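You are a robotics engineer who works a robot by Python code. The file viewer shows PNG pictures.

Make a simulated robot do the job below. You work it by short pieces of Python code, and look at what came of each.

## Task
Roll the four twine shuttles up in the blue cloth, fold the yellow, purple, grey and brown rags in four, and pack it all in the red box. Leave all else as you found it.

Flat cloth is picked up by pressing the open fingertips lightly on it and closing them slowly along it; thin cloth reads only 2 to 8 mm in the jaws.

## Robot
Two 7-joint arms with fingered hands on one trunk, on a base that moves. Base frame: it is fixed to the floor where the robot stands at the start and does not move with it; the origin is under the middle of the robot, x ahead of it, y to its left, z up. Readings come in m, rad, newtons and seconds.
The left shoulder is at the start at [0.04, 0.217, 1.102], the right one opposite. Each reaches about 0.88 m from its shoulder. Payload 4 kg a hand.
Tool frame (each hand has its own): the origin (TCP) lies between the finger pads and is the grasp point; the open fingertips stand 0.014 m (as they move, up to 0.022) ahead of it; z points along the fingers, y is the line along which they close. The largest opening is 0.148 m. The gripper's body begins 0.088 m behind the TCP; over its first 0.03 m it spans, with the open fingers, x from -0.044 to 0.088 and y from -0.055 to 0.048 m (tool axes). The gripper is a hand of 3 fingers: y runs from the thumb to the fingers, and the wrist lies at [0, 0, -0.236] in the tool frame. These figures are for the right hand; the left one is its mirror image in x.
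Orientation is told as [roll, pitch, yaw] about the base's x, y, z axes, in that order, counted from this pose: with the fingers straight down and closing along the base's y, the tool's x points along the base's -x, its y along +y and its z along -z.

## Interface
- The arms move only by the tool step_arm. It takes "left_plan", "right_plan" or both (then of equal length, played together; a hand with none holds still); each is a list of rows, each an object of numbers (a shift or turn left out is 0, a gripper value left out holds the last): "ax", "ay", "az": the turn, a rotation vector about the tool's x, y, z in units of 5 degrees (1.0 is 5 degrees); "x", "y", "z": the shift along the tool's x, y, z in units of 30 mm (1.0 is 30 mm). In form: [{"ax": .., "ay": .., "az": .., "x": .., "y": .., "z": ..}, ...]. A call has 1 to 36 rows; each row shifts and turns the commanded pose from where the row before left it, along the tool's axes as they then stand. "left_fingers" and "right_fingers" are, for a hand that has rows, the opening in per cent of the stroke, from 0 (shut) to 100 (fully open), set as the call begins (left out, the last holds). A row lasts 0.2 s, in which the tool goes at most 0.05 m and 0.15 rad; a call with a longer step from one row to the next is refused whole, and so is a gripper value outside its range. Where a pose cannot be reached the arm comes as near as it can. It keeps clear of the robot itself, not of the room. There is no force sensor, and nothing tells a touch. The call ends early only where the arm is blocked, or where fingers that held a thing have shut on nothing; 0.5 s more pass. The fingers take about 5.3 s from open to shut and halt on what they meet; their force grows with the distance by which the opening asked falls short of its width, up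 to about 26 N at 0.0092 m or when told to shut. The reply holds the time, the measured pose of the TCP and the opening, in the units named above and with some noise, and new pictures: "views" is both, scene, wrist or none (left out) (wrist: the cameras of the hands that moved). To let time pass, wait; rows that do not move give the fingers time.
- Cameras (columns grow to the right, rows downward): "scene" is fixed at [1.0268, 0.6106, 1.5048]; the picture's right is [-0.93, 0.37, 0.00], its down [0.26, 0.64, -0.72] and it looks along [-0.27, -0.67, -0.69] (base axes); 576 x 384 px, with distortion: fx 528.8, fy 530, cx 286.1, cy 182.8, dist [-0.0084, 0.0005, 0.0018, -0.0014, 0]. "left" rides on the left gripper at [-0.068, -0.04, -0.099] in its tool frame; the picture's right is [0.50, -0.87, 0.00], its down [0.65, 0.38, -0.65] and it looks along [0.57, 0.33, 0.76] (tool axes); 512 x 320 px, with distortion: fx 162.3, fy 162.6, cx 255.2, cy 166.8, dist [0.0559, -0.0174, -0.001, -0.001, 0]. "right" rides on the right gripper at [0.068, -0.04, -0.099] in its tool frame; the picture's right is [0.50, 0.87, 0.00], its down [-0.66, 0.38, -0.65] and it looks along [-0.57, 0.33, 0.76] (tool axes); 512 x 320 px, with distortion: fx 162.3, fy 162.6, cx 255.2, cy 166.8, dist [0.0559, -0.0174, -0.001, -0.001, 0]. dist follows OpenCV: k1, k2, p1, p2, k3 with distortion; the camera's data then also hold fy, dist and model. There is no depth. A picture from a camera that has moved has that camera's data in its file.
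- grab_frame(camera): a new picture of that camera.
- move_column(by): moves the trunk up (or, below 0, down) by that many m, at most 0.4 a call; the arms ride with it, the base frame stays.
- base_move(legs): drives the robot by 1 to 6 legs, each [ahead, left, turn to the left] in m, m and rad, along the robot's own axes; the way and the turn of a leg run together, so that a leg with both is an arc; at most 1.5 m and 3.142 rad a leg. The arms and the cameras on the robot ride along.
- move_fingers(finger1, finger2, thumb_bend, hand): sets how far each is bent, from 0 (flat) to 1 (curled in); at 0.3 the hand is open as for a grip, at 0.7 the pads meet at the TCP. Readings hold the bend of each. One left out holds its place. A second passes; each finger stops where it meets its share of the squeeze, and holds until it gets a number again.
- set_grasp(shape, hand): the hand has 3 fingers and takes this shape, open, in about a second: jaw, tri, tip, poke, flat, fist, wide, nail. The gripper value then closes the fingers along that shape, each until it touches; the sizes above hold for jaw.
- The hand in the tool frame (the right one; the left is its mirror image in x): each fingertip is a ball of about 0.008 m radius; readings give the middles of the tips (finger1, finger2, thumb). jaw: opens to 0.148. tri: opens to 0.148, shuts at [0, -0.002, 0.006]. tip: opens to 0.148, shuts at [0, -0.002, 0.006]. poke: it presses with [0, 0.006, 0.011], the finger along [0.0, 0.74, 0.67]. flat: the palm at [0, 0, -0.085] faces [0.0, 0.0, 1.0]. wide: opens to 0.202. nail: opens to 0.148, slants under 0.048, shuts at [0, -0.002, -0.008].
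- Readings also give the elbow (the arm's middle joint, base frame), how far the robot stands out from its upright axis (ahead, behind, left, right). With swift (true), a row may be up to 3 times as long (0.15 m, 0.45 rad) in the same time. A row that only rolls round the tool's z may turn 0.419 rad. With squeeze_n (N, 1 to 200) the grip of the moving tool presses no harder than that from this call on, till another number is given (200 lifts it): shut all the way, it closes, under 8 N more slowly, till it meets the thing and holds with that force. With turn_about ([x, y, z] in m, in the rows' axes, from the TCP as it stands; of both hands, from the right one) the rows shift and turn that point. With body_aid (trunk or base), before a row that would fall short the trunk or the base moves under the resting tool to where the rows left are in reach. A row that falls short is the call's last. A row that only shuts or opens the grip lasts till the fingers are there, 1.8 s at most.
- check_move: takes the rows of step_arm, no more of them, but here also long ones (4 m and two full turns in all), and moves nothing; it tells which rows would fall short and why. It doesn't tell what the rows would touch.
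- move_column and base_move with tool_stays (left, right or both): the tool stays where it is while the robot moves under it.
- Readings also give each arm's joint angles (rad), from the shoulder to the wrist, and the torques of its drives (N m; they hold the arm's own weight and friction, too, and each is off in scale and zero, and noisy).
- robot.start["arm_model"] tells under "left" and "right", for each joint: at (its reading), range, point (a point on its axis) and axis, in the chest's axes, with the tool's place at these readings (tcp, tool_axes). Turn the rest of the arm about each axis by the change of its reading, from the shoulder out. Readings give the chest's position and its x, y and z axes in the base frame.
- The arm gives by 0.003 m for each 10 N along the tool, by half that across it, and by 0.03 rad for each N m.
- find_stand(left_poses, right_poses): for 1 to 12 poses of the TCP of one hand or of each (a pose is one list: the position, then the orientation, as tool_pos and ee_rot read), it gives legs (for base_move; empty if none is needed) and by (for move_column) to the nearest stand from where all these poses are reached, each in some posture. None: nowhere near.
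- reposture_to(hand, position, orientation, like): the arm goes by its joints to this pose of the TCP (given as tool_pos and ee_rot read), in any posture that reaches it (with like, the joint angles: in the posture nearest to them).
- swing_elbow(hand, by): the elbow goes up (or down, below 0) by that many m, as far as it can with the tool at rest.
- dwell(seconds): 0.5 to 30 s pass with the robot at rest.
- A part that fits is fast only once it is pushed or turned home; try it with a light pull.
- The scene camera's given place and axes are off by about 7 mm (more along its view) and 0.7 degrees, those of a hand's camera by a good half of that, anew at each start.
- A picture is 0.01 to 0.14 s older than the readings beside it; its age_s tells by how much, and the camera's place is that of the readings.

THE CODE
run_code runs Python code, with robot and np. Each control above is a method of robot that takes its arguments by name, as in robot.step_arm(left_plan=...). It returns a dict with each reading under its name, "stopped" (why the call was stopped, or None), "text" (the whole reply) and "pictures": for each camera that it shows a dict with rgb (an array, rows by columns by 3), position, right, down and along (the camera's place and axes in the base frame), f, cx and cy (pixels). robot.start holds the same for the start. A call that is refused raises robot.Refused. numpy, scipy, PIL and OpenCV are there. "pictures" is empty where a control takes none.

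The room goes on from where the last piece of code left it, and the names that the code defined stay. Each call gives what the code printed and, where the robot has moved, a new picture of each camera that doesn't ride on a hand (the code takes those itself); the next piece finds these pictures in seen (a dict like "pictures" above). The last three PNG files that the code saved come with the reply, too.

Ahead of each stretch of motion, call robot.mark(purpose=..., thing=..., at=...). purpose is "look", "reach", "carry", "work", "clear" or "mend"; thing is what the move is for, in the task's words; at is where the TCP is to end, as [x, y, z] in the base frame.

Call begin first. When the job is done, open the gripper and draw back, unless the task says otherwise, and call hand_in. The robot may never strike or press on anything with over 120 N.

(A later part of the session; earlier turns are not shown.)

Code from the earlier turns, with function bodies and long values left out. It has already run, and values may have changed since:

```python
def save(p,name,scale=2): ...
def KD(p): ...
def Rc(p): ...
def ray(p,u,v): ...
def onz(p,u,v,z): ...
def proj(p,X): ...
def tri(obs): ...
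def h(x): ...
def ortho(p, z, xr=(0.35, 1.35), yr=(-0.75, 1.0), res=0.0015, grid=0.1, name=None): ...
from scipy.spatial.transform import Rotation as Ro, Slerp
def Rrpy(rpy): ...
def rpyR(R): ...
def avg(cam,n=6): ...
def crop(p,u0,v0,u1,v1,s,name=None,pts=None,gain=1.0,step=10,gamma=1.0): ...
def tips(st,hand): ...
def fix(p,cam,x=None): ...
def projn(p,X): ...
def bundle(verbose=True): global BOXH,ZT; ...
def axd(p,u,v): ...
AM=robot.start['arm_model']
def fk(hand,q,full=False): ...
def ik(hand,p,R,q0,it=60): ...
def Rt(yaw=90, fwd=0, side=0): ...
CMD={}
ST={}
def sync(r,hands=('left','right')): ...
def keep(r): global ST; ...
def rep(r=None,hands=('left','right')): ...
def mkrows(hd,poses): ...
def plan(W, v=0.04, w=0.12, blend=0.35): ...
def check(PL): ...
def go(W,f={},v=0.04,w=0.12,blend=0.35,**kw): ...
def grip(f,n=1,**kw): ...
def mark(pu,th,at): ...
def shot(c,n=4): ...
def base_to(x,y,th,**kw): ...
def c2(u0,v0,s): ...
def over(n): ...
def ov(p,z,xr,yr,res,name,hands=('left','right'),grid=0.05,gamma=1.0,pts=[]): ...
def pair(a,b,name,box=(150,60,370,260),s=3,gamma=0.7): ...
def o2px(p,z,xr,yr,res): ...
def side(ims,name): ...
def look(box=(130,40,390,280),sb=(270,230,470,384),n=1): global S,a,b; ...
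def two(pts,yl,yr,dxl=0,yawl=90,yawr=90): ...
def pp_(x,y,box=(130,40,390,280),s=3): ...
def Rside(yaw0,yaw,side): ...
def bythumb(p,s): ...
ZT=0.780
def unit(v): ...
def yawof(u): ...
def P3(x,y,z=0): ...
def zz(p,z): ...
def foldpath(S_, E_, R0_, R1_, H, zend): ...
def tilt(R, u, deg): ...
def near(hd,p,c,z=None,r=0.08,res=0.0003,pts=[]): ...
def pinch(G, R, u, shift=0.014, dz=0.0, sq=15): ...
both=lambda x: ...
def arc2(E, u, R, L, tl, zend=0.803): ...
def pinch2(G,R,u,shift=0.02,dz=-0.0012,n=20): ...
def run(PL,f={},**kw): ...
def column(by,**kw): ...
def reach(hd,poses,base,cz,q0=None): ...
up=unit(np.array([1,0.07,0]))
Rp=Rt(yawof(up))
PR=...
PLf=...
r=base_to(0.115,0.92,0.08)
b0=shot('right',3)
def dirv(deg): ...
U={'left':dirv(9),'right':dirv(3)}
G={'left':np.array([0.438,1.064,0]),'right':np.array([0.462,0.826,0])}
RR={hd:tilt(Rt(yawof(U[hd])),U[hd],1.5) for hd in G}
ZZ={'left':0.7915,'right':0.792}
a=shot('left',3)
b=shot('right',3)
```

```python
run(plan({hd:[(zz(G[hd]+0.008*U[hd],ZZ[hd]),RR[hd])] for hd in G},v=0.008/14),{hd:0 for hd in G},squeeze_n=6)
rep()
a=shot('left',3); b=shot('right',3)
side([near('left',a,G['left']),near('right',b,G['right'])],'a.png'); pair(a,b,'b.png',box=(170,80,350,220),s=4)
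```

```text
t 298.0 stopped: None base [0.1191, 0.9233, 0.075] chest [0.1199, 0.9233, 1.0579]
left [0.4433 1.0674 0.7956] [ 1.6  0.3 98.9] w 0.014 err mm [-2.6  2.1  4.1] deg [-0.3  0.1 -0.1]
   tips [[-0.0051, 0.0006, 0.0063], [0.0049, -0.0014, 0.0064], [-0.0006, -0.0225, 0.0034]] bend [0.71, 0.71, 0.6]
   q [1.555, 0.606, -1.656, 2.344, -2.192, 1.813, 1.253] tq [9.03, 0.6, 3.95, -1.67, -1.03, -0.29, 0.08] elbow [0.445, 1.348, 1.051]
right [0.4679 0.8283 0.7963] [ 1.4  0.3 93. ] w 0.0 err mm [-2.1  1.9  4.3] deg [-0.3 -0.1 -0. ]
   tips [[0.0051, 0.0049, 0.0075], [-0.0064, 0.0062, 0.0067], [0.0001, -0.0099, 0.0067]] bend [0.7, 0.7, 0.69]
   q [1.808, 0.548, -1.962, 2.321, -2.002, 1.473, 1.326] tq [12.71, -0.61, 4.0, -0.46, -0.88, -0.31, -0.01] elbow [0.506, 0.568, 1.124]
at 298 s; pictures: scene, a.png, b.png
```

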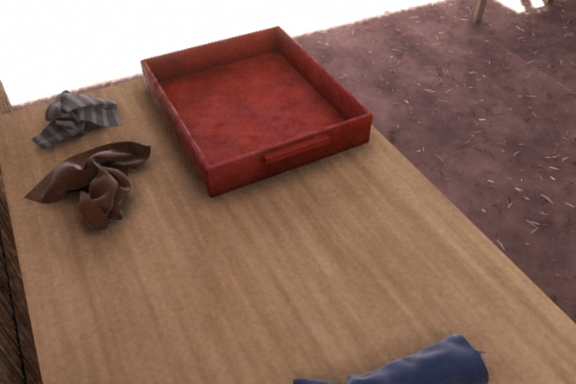

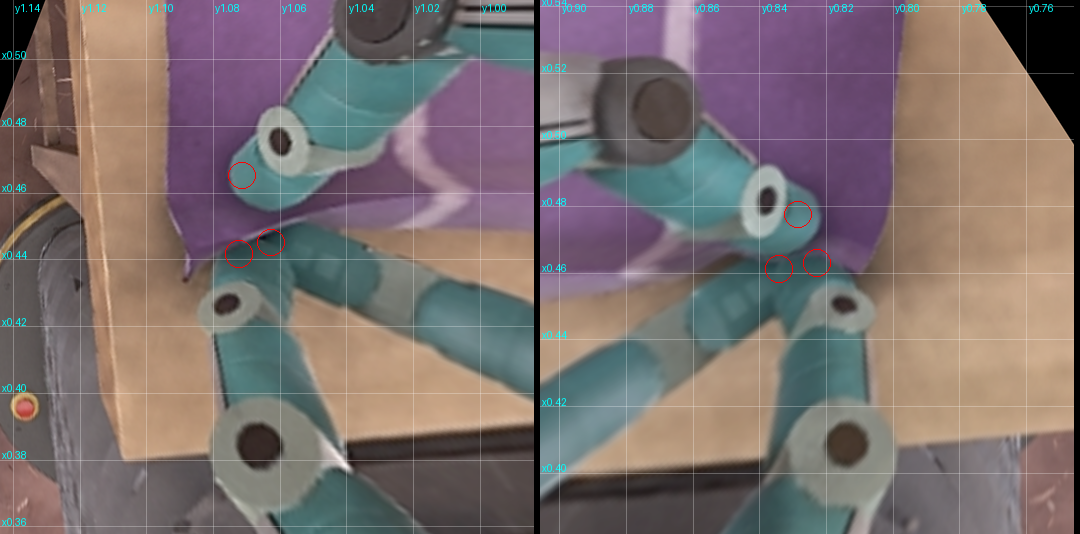

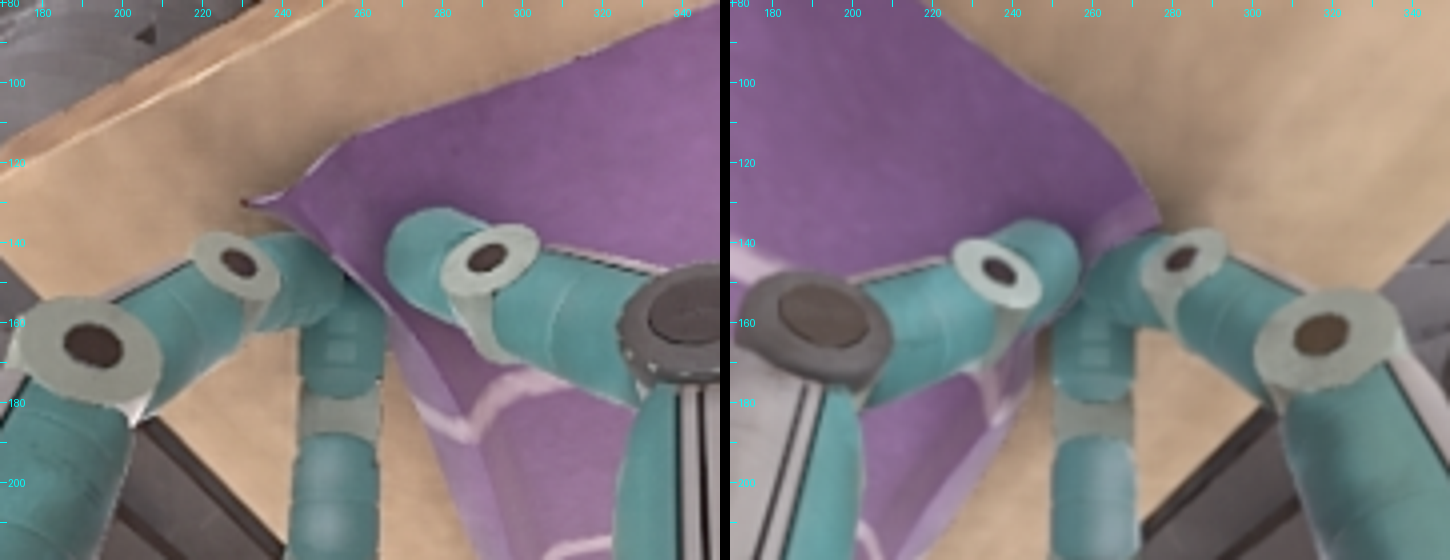

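```python
grip({hd:0 for hd in G},squeeze_n=15); rep()
a=shot('left',2); b=shot('right',2); pair(a,b,'a.png',box=(170,80,350,220),s=4)
mark('work','purple rag',[0.72,0.85,0.803])
up=dirv(5.1)
C0={hd:CMD[hd][0].copy() for hd in G}
go({hd:[(zz(C0[hd]+0.002*up,0.803),RR[hd]),(zz(C0[hd]+0.022*up+(0.002 if hd=='right' else -0.002)*dirv(95),0.835),tilt(Rt(95.1),up,1.5))] for hd in G},v=[0.006,0.016]); rep()
a=shot('left',3); b=shot('right',3)
pair(a,b,'b.png',box=(100,0,420,240),s=2)
side([ov(a,ZT+0.001,(0.35,0.8),(0.72,1.17),0.0006,None,gamma=0.8),ov(b,ZT+0.001,(0.35,0.8),(0.72,1.17),0.0006,None,gamma=0.8)],'c.png')
```

```text
t 298.7 stopped: None base [0.1191, 0.9233, 0.075] chest [0.1204, 0.9235, 1.0579]
left [0.444  1.0672 0.7952] [ 1.5  0.3 99. ] w 0.0123 err mm [-1.9  1.9  3.7] deg [-0.3 -0.1  0. ]
   tips [[-0.005, -0.0025, 0.0052], [0.0038, -0.0035, 0.0059], [-0.0006, -0.0202, 0.0028]] bend [0.71, 0.72, 0.61]
   q [1.553, 0.604, -1.656, 2.344, -2.194, 1.813, 1.255] tq [9.24, 0.93, 4.25, -1.01, -0.87, -0.38, 0.13] elbow [0.446, 1.348, 1.051]
right [0.4685 0.8284 0.7959] [ 1.4  0.3 93. ] w 0.0 err mm [-1.5  2.   3.9] deg [-0.3 -0.1 -0. ]
   tips [[0.0057, 0.0033, 0.0065], [-0.0057, 0.0053, 0.0074], [0.0001, -0.0099, 0.0067]] bend [0.7, 0.7, 0.69]
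   q [1.808, 0.548, -1.962, 2.321, -2.004, 1.473, 1.326] tq [12.4, 0.17, 4.03, -0.22, -0.87, -0.36, -0.07] elbow [0.506, 0.568, 1.124]
t 300.2 stopped: None base [0.1191, 0.9233, 0.075] chest [0.1231, 0.9238, 1.0578]
left [0.4681 1.0677 0.8348] [ 1.7  0.3 95.4] w 0.0109 err mm [ 0.1  2.5 -0.2] deg [-0.3  0.2  0.3]
   tips [[-0.0047, -0.0031, 0.006], [0.0055, -0.0052, 0.0068], [-0.0006, -0.0202, 0.0028]] bend [0.72, 0.72, 0.61]
   q [1.649, 0.602, -1.613, 2.267, -2.077, 1.843, 1.098] tq [12.11, -0.17, 7.18, -0.87, 0.07, 0.03, 0.09] elbow [0.445, 1.347, 1.082]
right [0.4926 0.8321 0.8345] [ 1.5  0.3 94.9] w 0.0 err mm [ 0.9  1.7 -0.5] deg [-0.3 -0.  -0.2]
   tips [[0.0057, 0.0033, 0.0065], [-0.0057, 0.0053, 0.0074], [0.0001, -0.0099, 0.0067]] bend [0.7, 0.7, 0.69]
   q [1.89, 0.555, -1.915, 2.241, -1.878, 1.517, 1.161] tq [15.86, -0.91, 6.55, -0.08, 0.18, 0.17, -0.05] elbow [0.498, 0.566, 1.151]
at 300 s; pictures: scene, a.png, b.png, c.png
```

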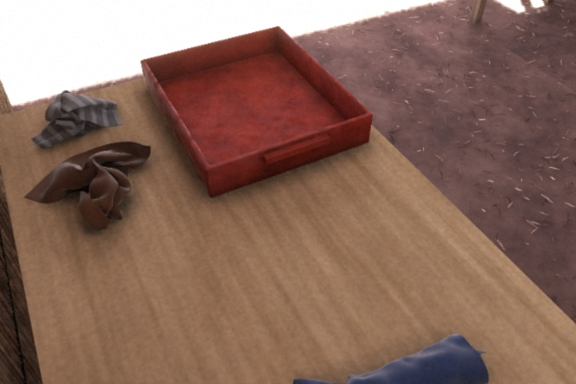

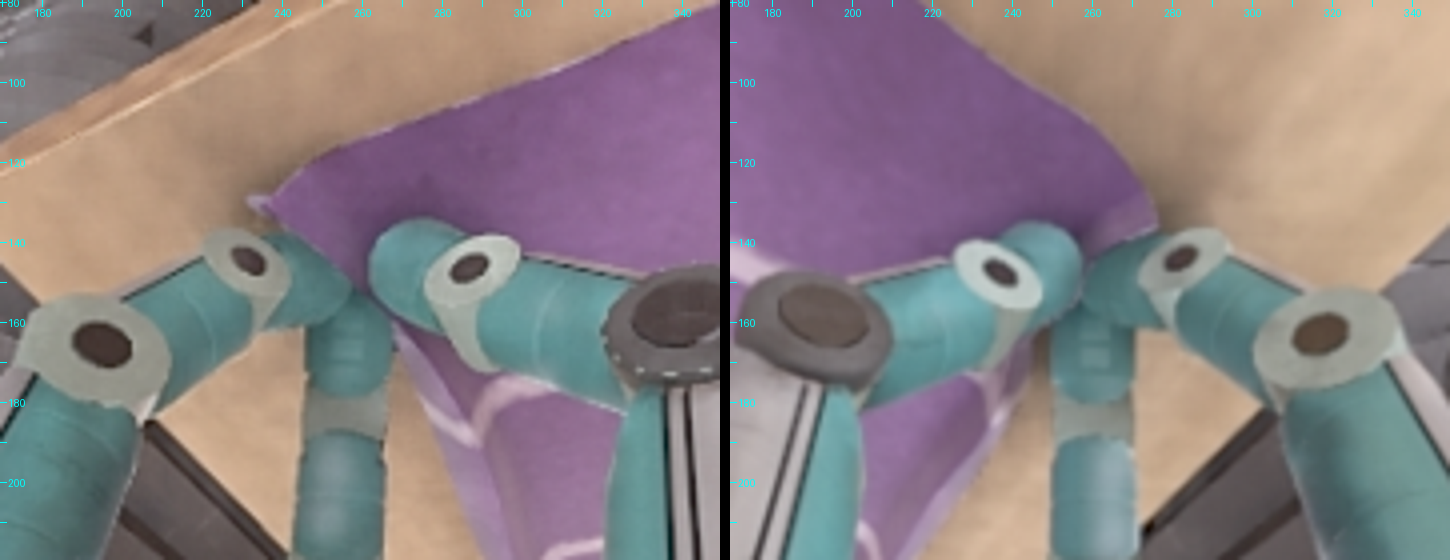

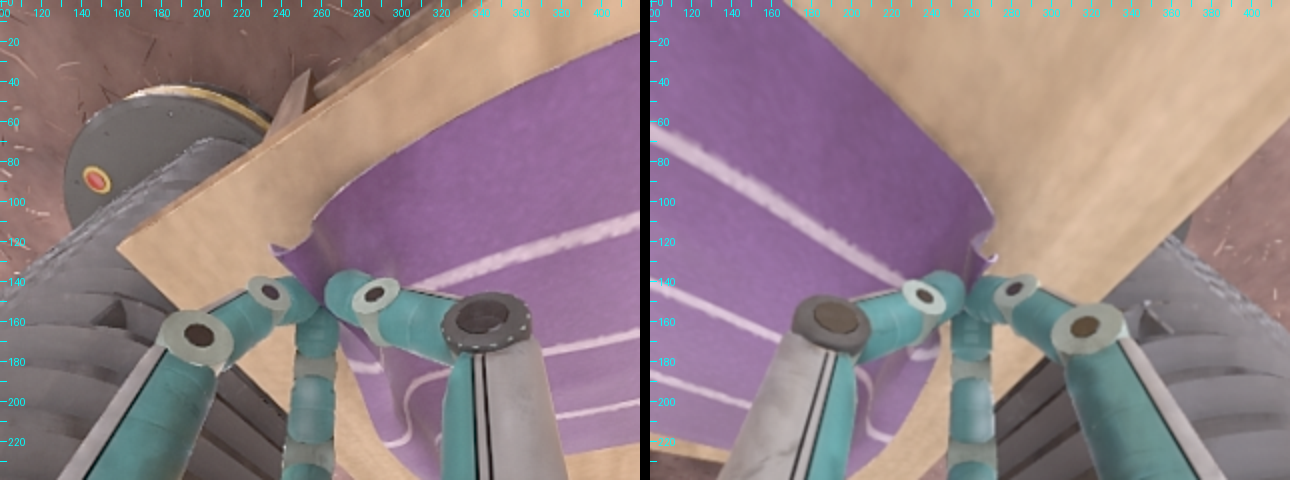

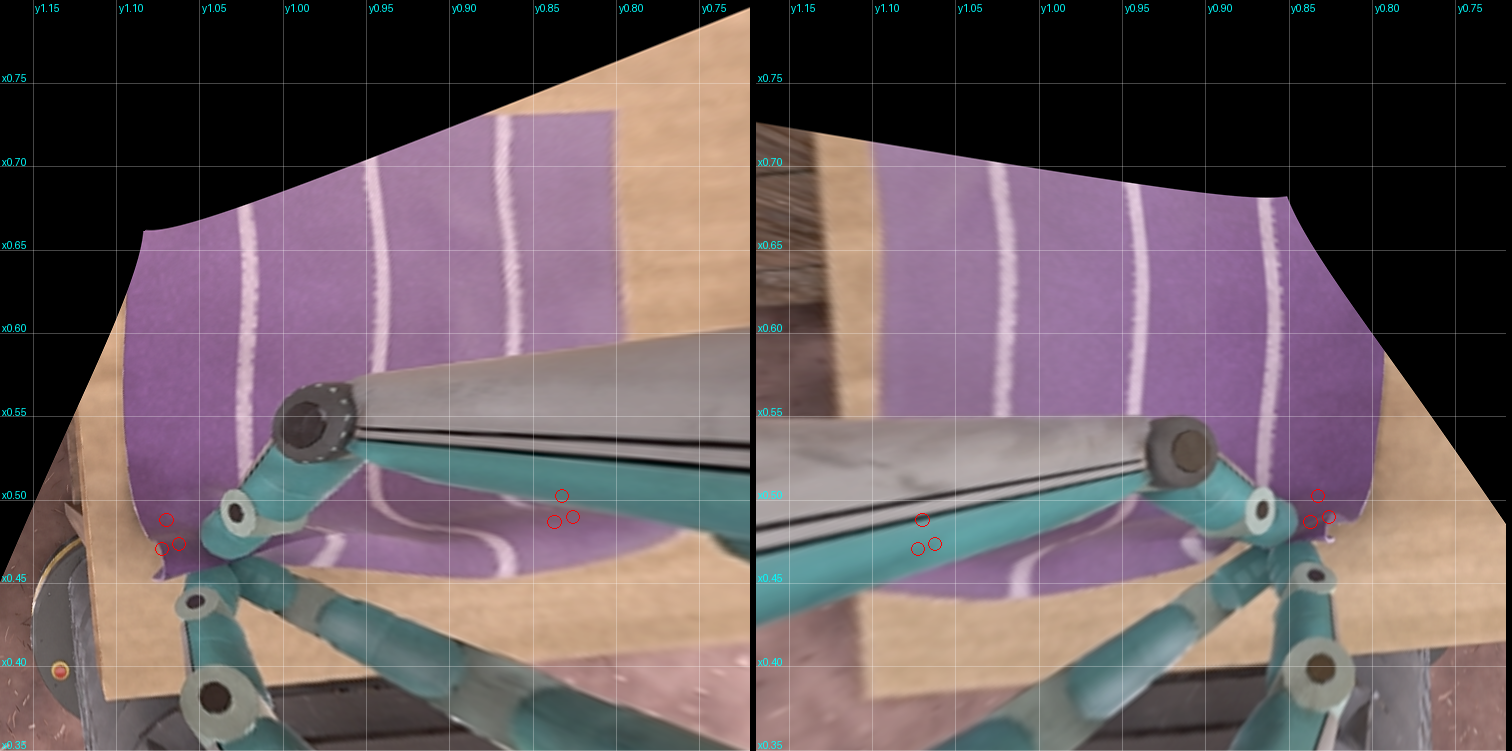

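```python
uf=dirv(3); Rf=Rt(93)
AP={'left':np.array([0.521,1.0665,0.903]),'right':np.array([0.545,0.8265,0.903])}
go({hd:[(zz(AP[hd]-0.027*uf,0.878),tilt(Rf,uf,3)),(AP[hd],tilt(Rf,uf,6))] for hd in G},v=0.02); rep()
a=shot('left',3); b=shot('right',3)
pair(a,b,'b.png',box=(100,0,420,240),s=2)
side([ov(a,ZT+0.001,(0.35,0.8),(0.72,1.17),0.0006,None,gamma=0.8),ov(b,ZT+0.001,(0.35,0.8),(0.72,1.17),0.0006,None,gamma=0.8)],'c.png')
```

```text
t 301.9 stopped: None base [0.1191, 0.9233, 0.075] chest [0.1234, 0.9238, 1.0578]
left [0.5211 1.0693 0.9031] [ 5.7  0.4 92.9] w 0.0109 err mm [0.1 2.8 0.1] deg [-0.4 -0.3 -0.1]
   tips [[-0.0047, -0.0031, 0.006], [0.0055, -0.0052, 0.0068], [-0.0006, -0.0202, 0.0028]] bend [0.72, 0.72, 0.61]
   q [1.798, 0.564, -1.599, 1.972, -1.894, 1.943, 0.754] tq [13.01, -0.54, 7.13, -1.49, 0.0, 0.02, 0.09] elbow [0.446, 1.335, 1.131]
right [0.5455 0.8291 0.9032] [ 6.   0.2 93. ] w 0.0 err mm [0.5 2.6 0.2] deg [-0.2  0.  -0. ]
   tips [[0.0057, 0.0033, 0.0065], [-0.0057, 0.0053, 0.0074], [0.0001, -0.0099, 0.0067]] bend [0.7, 0.7, 0.69]
   q [2.002, 0.55, -1.885, 1.951, -1.663, 1.676, 0.808] tq [15.96, -0.67, 6.95, -0.8, 0.24, 0.2, -0.02] elbow [0.486, 0.567, 1.187]
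at 304 s; pictures: scene, b.png, c.png
```

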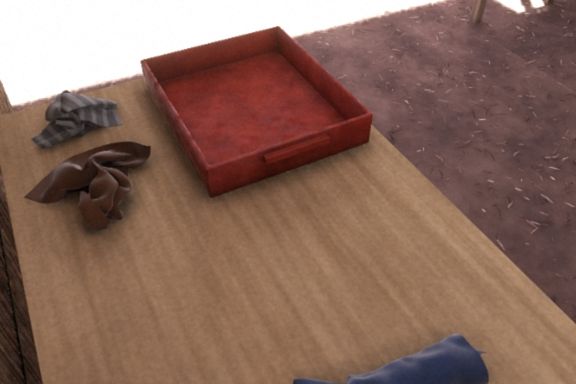

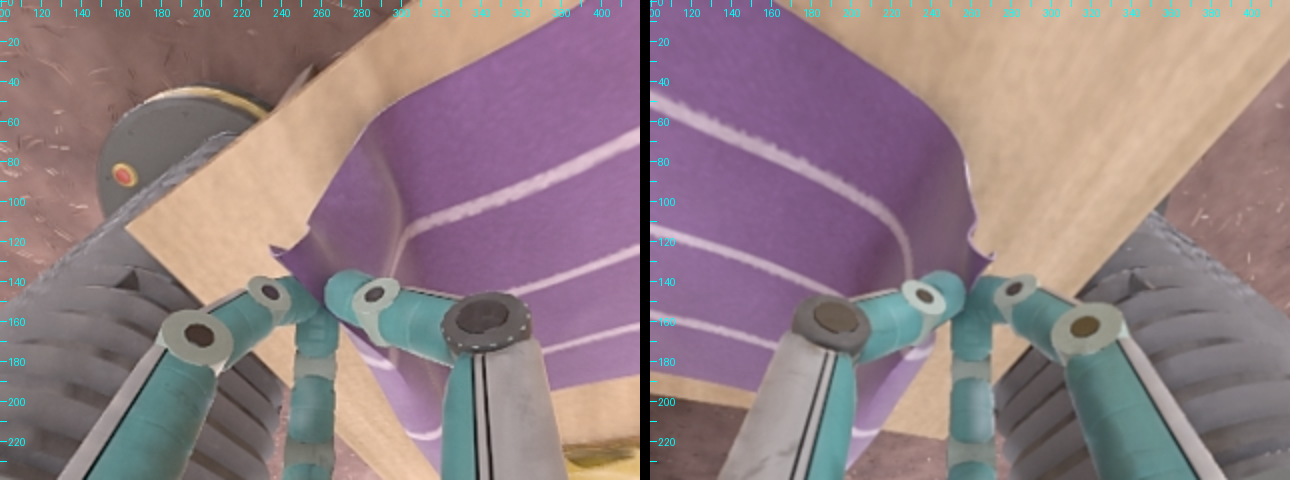

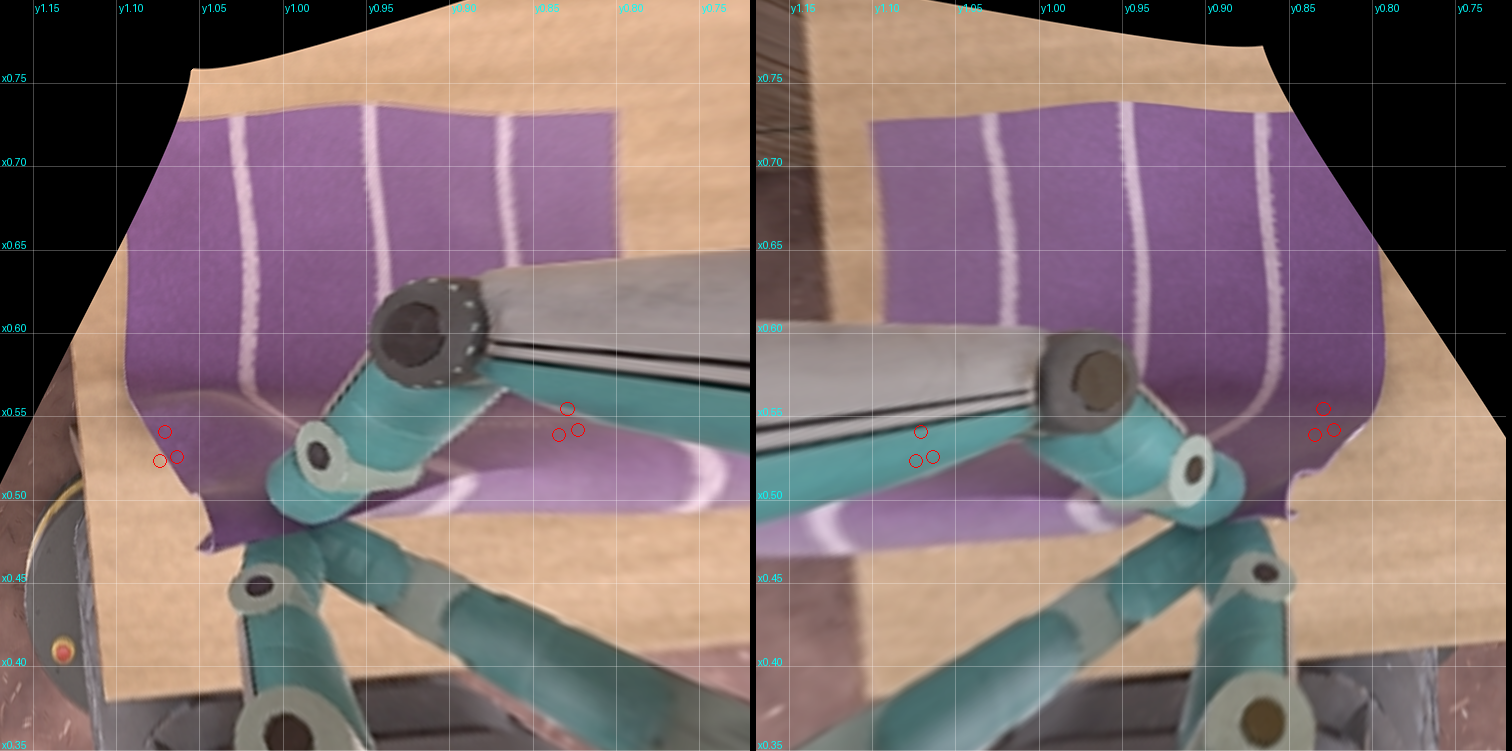

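```python
uf=dirv(2); Rf=Rt(92)
EN={'left':np.array([0.704,1.0685,0.803]),'right':np.array([0.720,0.8275,0.803])}
W={hd:[(zz(AP[hd]+0.25*(EN[hd]-AP[hd]),0.893),tilt(Rf,uf,10)),(zz(AP[hd]+0.68*(EN[hd]-AP[hd]),0.846),tilt(Rf,uf,16)),(EN[hd],tilt(Rf,uf,18))] for hd in G}
PLN=plan(W,v=0.02); c=check(PLN)
if 'every row is in reach' in c['text']:
    run(PLN); rep()
    a=shot('left',3); b=shot('right',3)
    pair(a,b,'b.png',box=(100,0,420,240),s=2)
    side([ov(a,ZT+0.003,(0.45,0.8),(0.72,1.17),0.0006,None,gamma=0.8),ov(b,ZT+0.003,(0.45,0.8),(0.72,1.17),0.0006,None,gamma=0.8)],'c.png')
```

```text
11 rows: every row is in reach
left fingertips at the last pose, as now bent (base frame): [[0.705, 1.074, 0.796], [0.707, 1.066, 0.795], [0.722, 1.071, 0.793]]
right fingertips at the last pose, as now bent (base frame): [[0.715, 0.824, 0.798], [0.713, 0.834, 0.798], [0.728, 0.83, 0.794]]
t 311.6 stopped: None base [0.1191, 0.9233, 0.075] chest [0.1248, 0.9236, 1.0578]
left [0.707  1.0705 0.8022] [18.  0. 92.] w 0.0109 err mm [ 3.   2.  -0.8] deg [ 0. -0.  0.]
   tips [[-0.0047, -0.0031, 0.006], [0.0055, -0.0052, 0.0068], [-0.0006, -0.0202, 0.0028]] bend [0.72, 0.72, 0.61]
   q [1.613, 0.038, -1.937, 0.552, -1.82, 2.098, -0.278] tq [17.4, 0.35, 3.55, -1.88, 0.0, 0.07, 0.15] elbow [0.509, 1.156, 1.063]
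right [0.7203 0.83   0.803 ] [17.8  0.4 92.2] w 0.0 err mm [0.3 2.5 0. ] deg [-0.4 -0.2  0.2]
   tips [[0.0057, 0.0033, 0.0065], [-0.0057, 0.0053, 0.0074], [0.0001, -0.0099, 0.0067]] bend [0.7, 0.7, 0.69]
   q [1.684, 0.138, -2.108, 0.707, -1.585, 1.955, -0.136] tq [22.83, 0.69, 4.59, -0.97, 0.22, 0.14, 0.04] elbow [0.54, 0.713, 1.085]
at 312 s; pictures: scene, b.png, c.png
```

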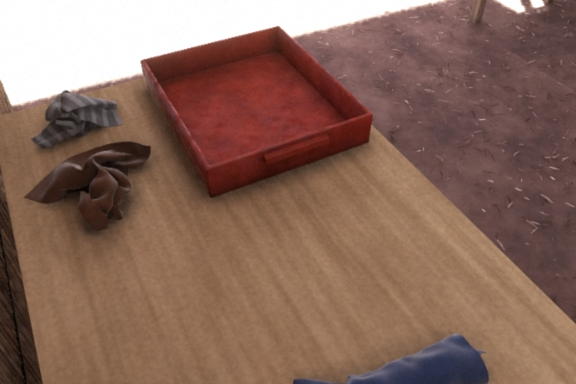

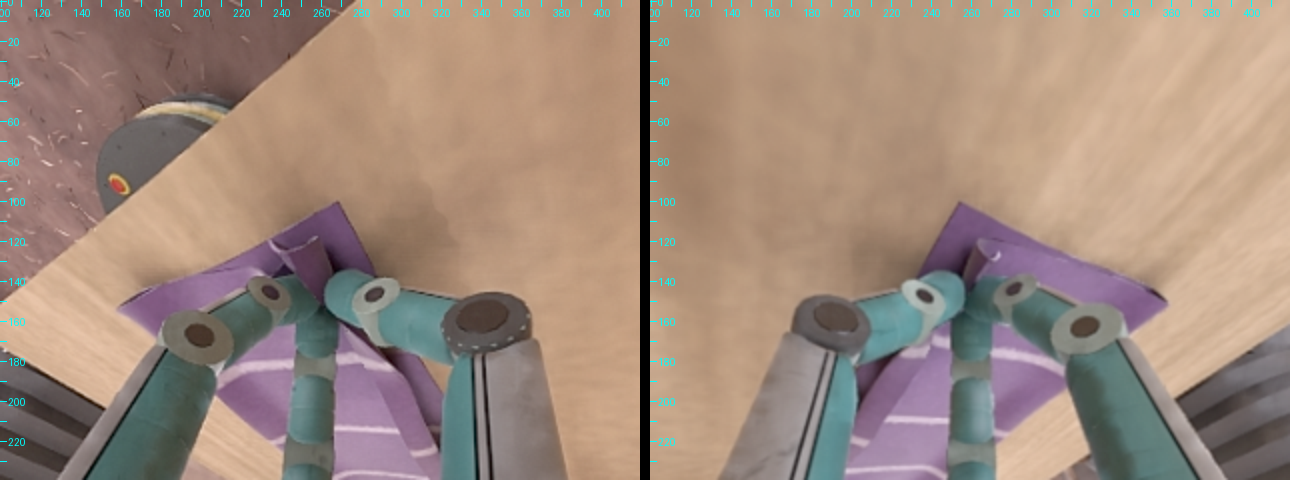

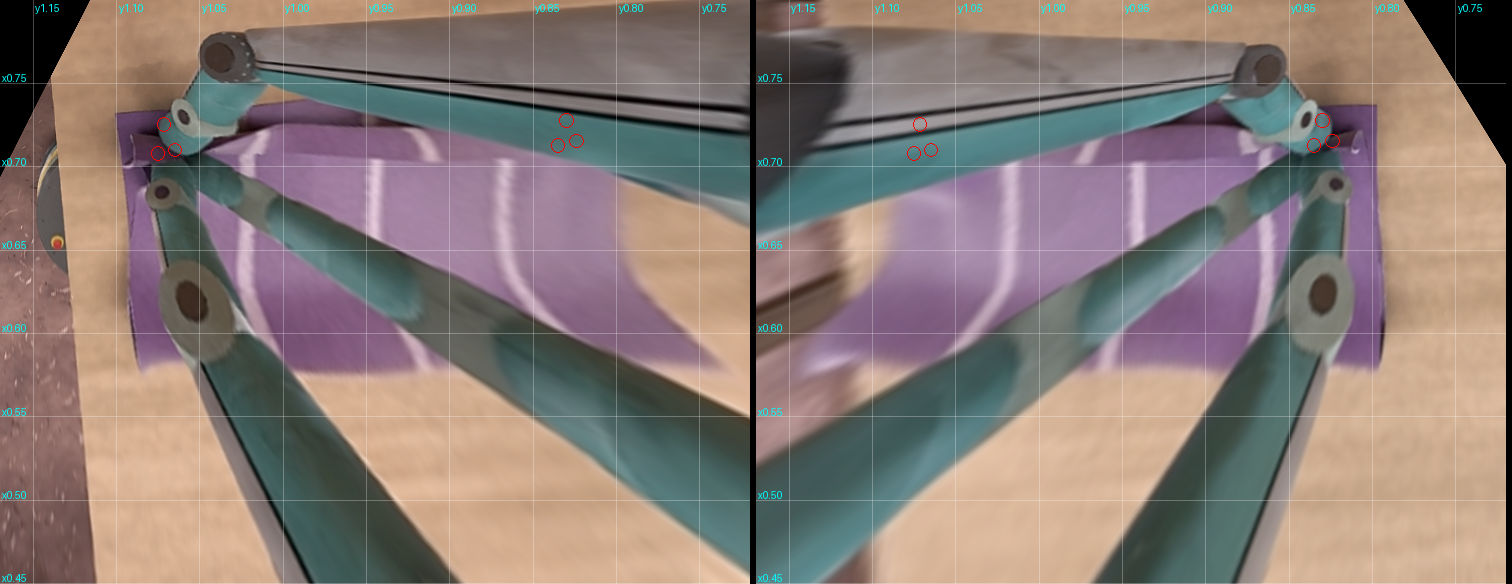

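```python
W={hd:[(zz(EN[hd]+0.004*uf,0.802),tilt(Rf,uf,10))] for hd in G}
go(W,{'left':16,'right':14},v=0.002,w=0.035)
W={hd:[(zz(EN[hd]+(0.052 if hd=='left' else 0.042)*uf,0.8005),tilt(Rf,uf,0))] for hd in G}
go(W,v=0.008); rep()
a=shot('left',3); b=shot('right',3)
pair(a,b,'b.png',box=(100,60,420,280),s=2)
side([ov(a,ZT+0.003,(0.5,0.82),(0.72,1.17),0.0006,None,gamma=0.8),ov(b,ZT+0.003,(0.5,0.82),(0.72,1.17),0.0006,None,gamma=0.8)],'c.png')
```

```text
t 315.9 stopped: None base [0.1191, 0.9233, 0.075] chest [0.1247, 0.9237, 1.0578]
left [0.7557 1.0724 0.7995] [ 0.1  0.1 92. ] w 0.0245 err mm [-0.3  2.1 -1. ] deg [-0.1  0.1  0. ]
   tips [[-0.0173, 0.0096, 0.0057], [0.0172, 0.0103, 0.005], [0.0004, -0.0206, 0.0064]] bend [0.64, 0.64, 0.64]
   q [1.623, 0.166, -1.805, 0.846, -1.909, 1.723, 0.094] tq [16.96, 0.87, 5.26, -1.04, -0.12, -0.12, 0.16] elbow [0.504, 1.201, 1.071]
right [0.7616 0.8312 0.8007] [ 0.1  0.  92.2] w 0.022 err mm [-0.4  2.2  0.2] deg [-0.   0.1  0.2]
   tips [[0.0159, 0.0095, 0.006], [-0.016, 0.0101, 0.0066], [0.0001, -0.018, 0.0062]] bend [0.64, 0.64, 0.64]
   q [1.721, 0.262, -2.011, 1.004, -1.689, 1.569, 0.237] tq [22.55, -0.22, 5.59, -1.23, 0.13, 0.09, -0.1] elbow [0.536, 0.669, 1.1]
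at 316 s; pictures: scene, b.png, c.png
```

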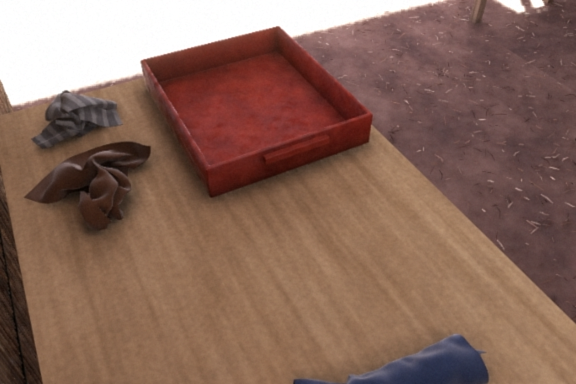

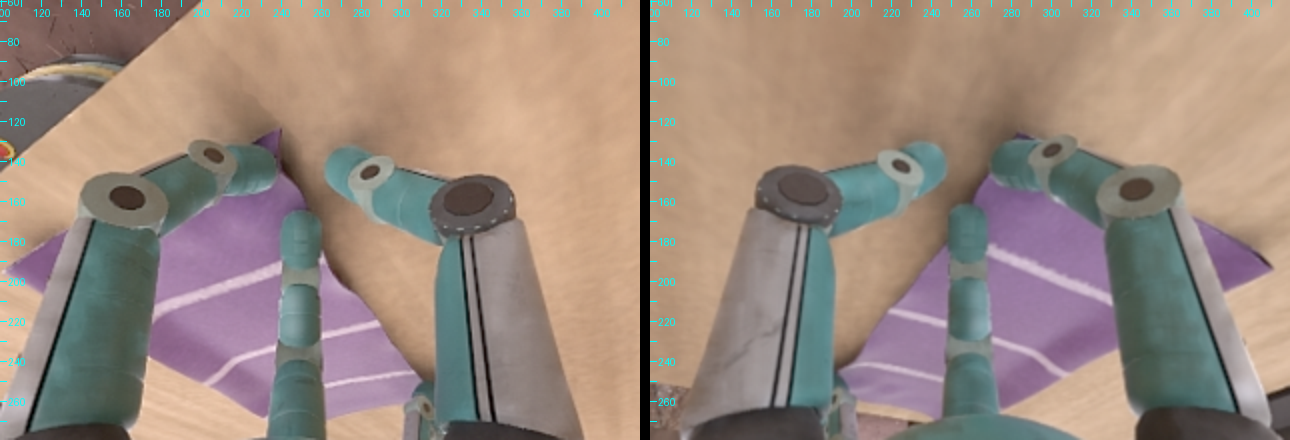

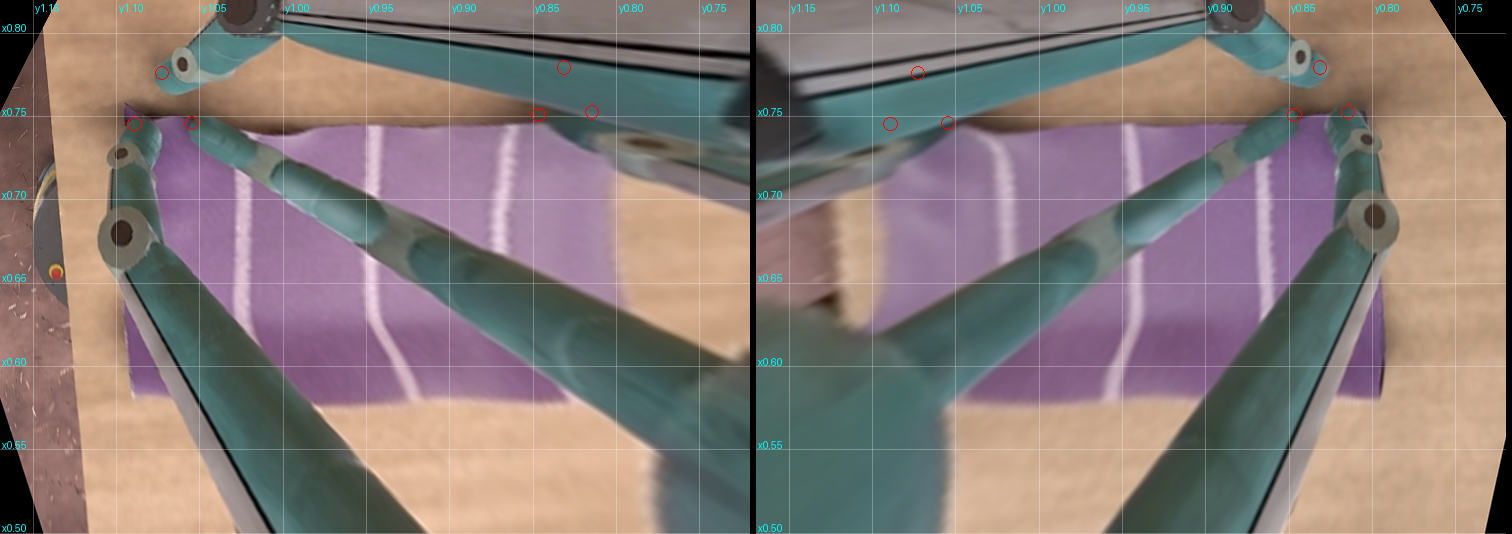

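```python
mark('reach','purple rag',[0.665,1.09,0.792])
Lp=CMD['left'][0].copy(); Rp_=CMD['right'][0].copy()
W={'left':[(zz(Lp+[0.004,0,0],0.83),Rf),(np.array([0.66,1.17,0.90]),Rt(92)),(np.array([0.55,1.27,0.93]),Rt(100))],
   'right':[(zz(Rp_+[0.004,0,0],0.83),Rf),(np.array([0.72,0.88,0.895]),Rt(62)),(np.array([0.66,0.97,0.90]),Rt(15))]}
PLN=plan(W,v=[0.015,0.035,0.035],w=0.14); c=check(PLN)
run(PLN,{'left':34,'right':36}); rep()
a=shot('left',3); b=shot('right',3)
crop(b,0,0,512,320,2,'b.png',gamma=0.8)
side([ov(a,ZT+0.003,(0.5,0.82),(0.72,1.17),0.0006,None,gamma=0.8),ov(b,ZT+0.003,(0.5,0.82),(0.72,1.17),0.0006,None,gamma=0.8)],'c.png')
```

```text
13 rows: every row is in reach
left fingertips at the last pose, as now bent (base frame): [[0.537, 1.287, 0.923], [0.543, 1.254, 0.924], [0.57, 1.276, 0.923]]
right fingertips at the last pose, as now bent (base frame): [[0.642, 0.978, 0.893], [0.673, 0.986, 0.893], [0.664, 0.955, 0.894]]
t 319.5 stopped: None base [0.1191, 0.9233, 0.075] chest [0.1233, 0.9256, 1.0576]
left [0.5491 1.2736 0.9283] [  0.2   0.2 100. ] w 0.0504 err mm [-0.9  3.6 -1.7] deg [-0.3  0.2 -0. ]
   tips [[-0.0279, 0.0171, 0.0059], [0.0294, 0.015, 0.0061], [-0.0001, -0.0329, 0.0062]] bend [0.57, 0.56, 0.57]
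   q [2.023, 0.988, -1.841, 1.869, -1.946, 1.958, 0.311] tq [10.57, -3.39, 7.31, -1.58, 0.02, -0.03, 0.17] elbow [0.326, 1.446, 1.15]
right [0.6589 0.9733 0.8998] [-0.3 -0.1 15. ] w 0.0532 err mm [-1.1  3.3 -0.2] deg [-0.2 -0.2  0. ]
   tips [[0.03, 0.0178, 0.0065], [-0.0304, 0.0169, 0.0059], [0.0004, -0.0349, 0.0055]] bend [0.56, 0.56, 0.56]
   q [1.918, 0.099, -1.899, 1.297, -1.67, 1.679, 1.979] tq [20.11, 1.56, 5.98, -0.93, 0.09, 0.06, -0.05] elbow [0.522, 0.728, 1.174]
at 320 s; pictures: scene, b.png, c.png
```

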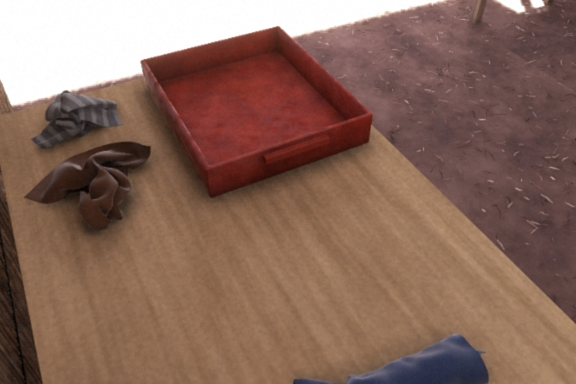

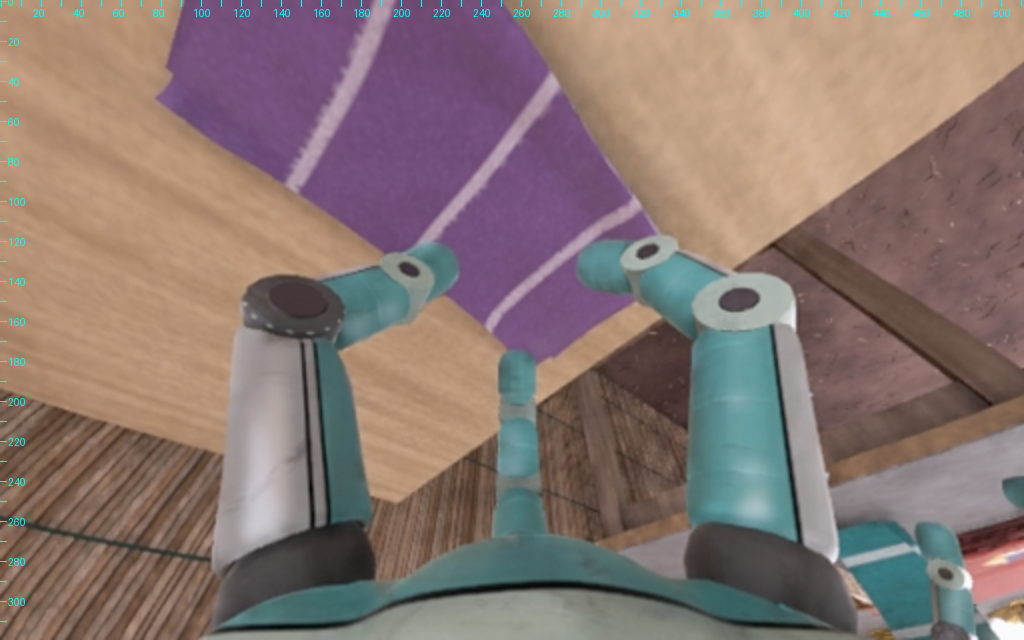

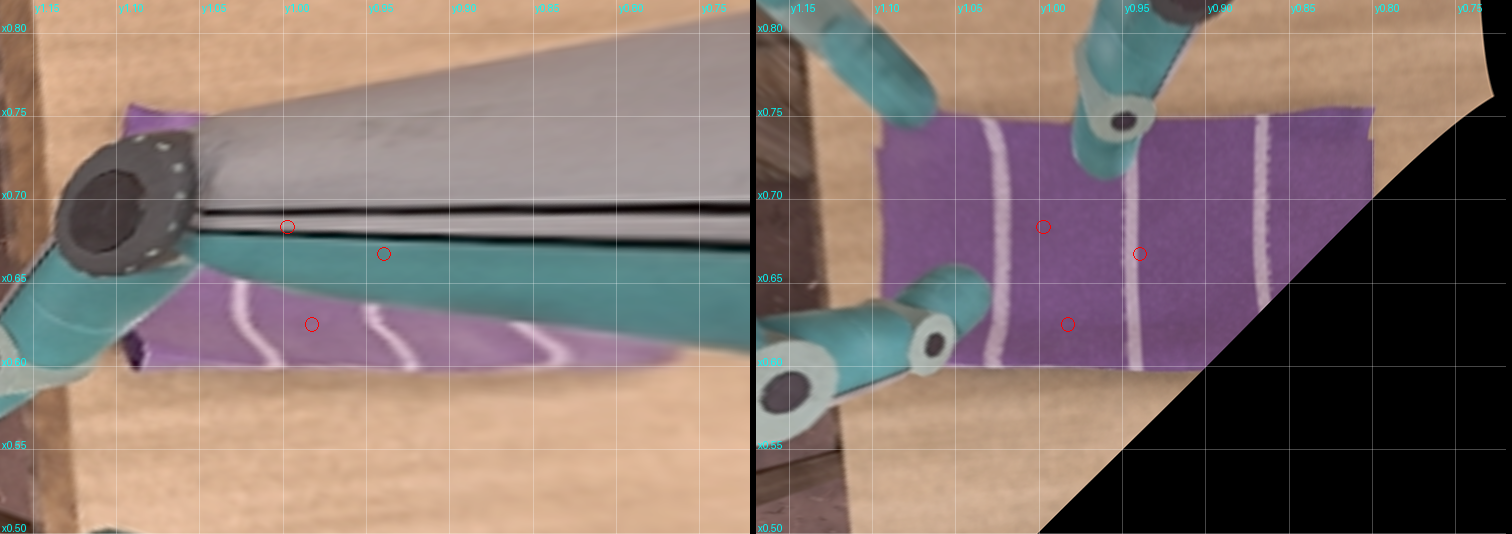

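```python
u3=dirv(-89.5); R3=Rt(yawof(u3)); R3p=tilt(R3,u3,1.5)
g3=np.array([0.661,1.085,0])
go({'right':[(zz(g3+0.012*u3,0.84),R3p),(zz(g3,0.803),R3p),(zz(g3,0.7925),R3p)]},v=[0.03,0.015,0.004]); rep(hands=['right'])
b=shot('right',3); a=shot('left',2)
side([near('right',b,g3),crop(b,150,60,370,240,3,gamma=0.8)],'a.png'); save(a,'b.png')
```

```text
t 321.9 stopped: None base [0.1191, 0.9233, 0.075] chest [0.1224, 0.9256, 1.0577]
right [0.6606 1.0876 0.7959] [ 1.  -0.1  0.5] w 0.0539 err mm [-0.4  2.6  3.4] deg [-0.5 -0.1  0. ]
   tips [[0.03, 0.0178, 0.0065], [-0.0304, 0.0169, 0.0059], [0.0003, -0.034, 0.0049]] bend [0.56, 0.56, 0.55]
   q [1.677, -0.229, -1.925, 0.88, -1.71, 1.588, 2.22] tq [14.88, 0.29, 3.7, -0.04, 0.28, -0.15, -0.04] elbow [0.514, 0.846, 1.085]
at 322 s; pictures: scene, a.png, b.png
```

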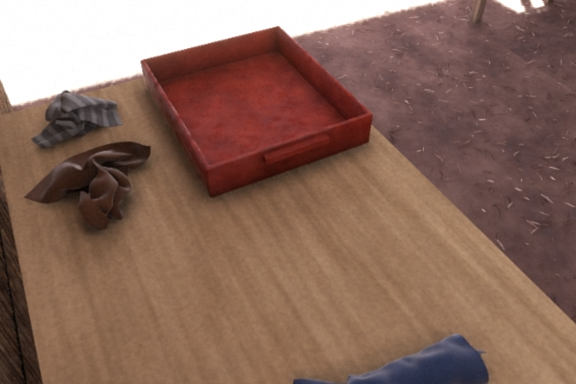

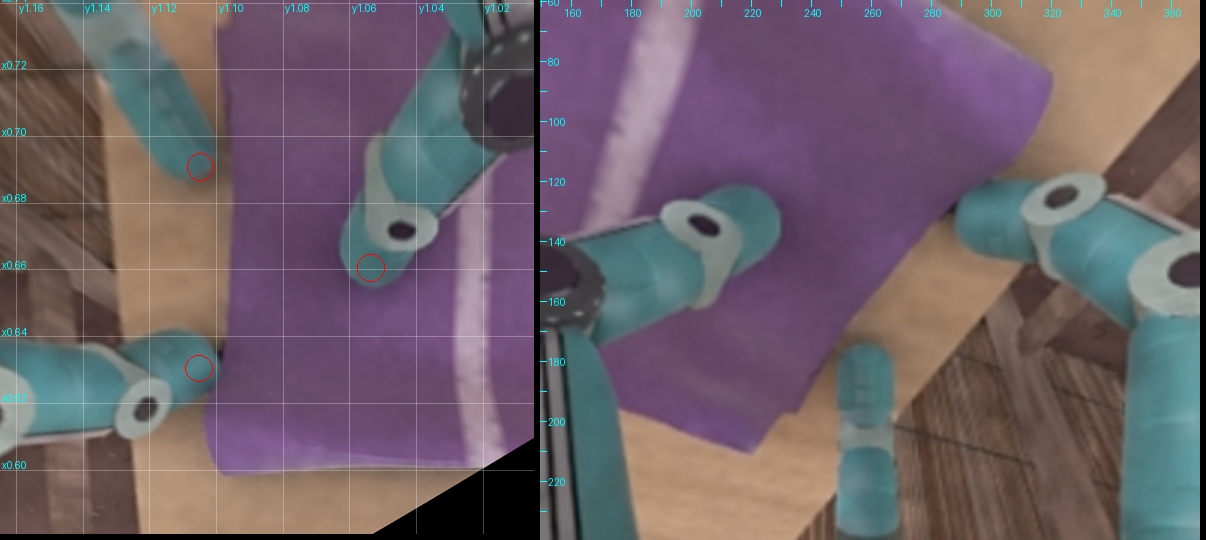

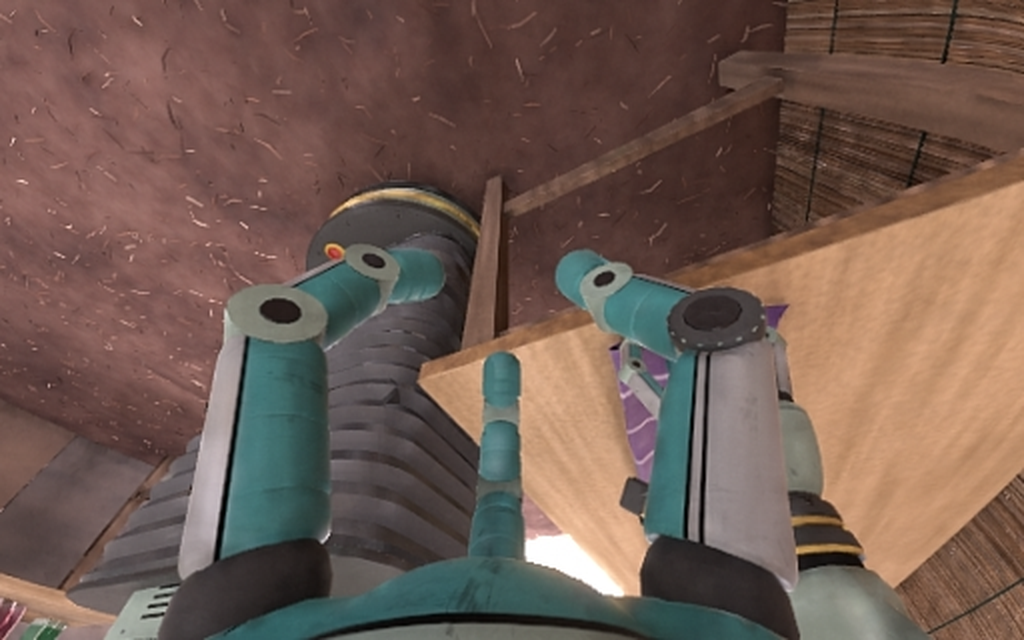

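```python
run(plan({'right':[(zz(g3+0.007*u3,0.7925),R3p)]},v=0.007/14),{'right':0},squeeze_n=6); rep(hands=['right'])
b=shot('right',3); a=shot('left',3)
side([near('right',b,g3),crop(b,170,70,350,220,4,gamma=0.8)],'a.png'); crop(a,290,140,400,250,7,'b.png',gamma=0.8)
```

```text
t 327.3 stopped: None base [0.1191, 0.9233, 0.075] chest [0.1223, 0.9263, 1.0576]
right [0.6604 1.0838 0.796 ] [ 1.6 -0.1  0.6] w 0.014 err mm [-0.7  5.8  3.5] deg [ 0.1 -0.1  0.1]
   tips [[0.0037, -0.0019, 0.0076], [-0.0056, 0.0, 0.0072], [0.0002, -0.0245, 0.0038]] bend [0.71, 0.71, 0.6]
   q [1.681, -0.204, -1.918, 0.918, -1.71, 1.573, 2.238] tq [15.63, 3.1, 2.1, 0.06, -0.38, 0.6, 0.02] elbow [0.517, 0.838, 1.087]
at 327 s; pictures: scene, a.png, b.png
```

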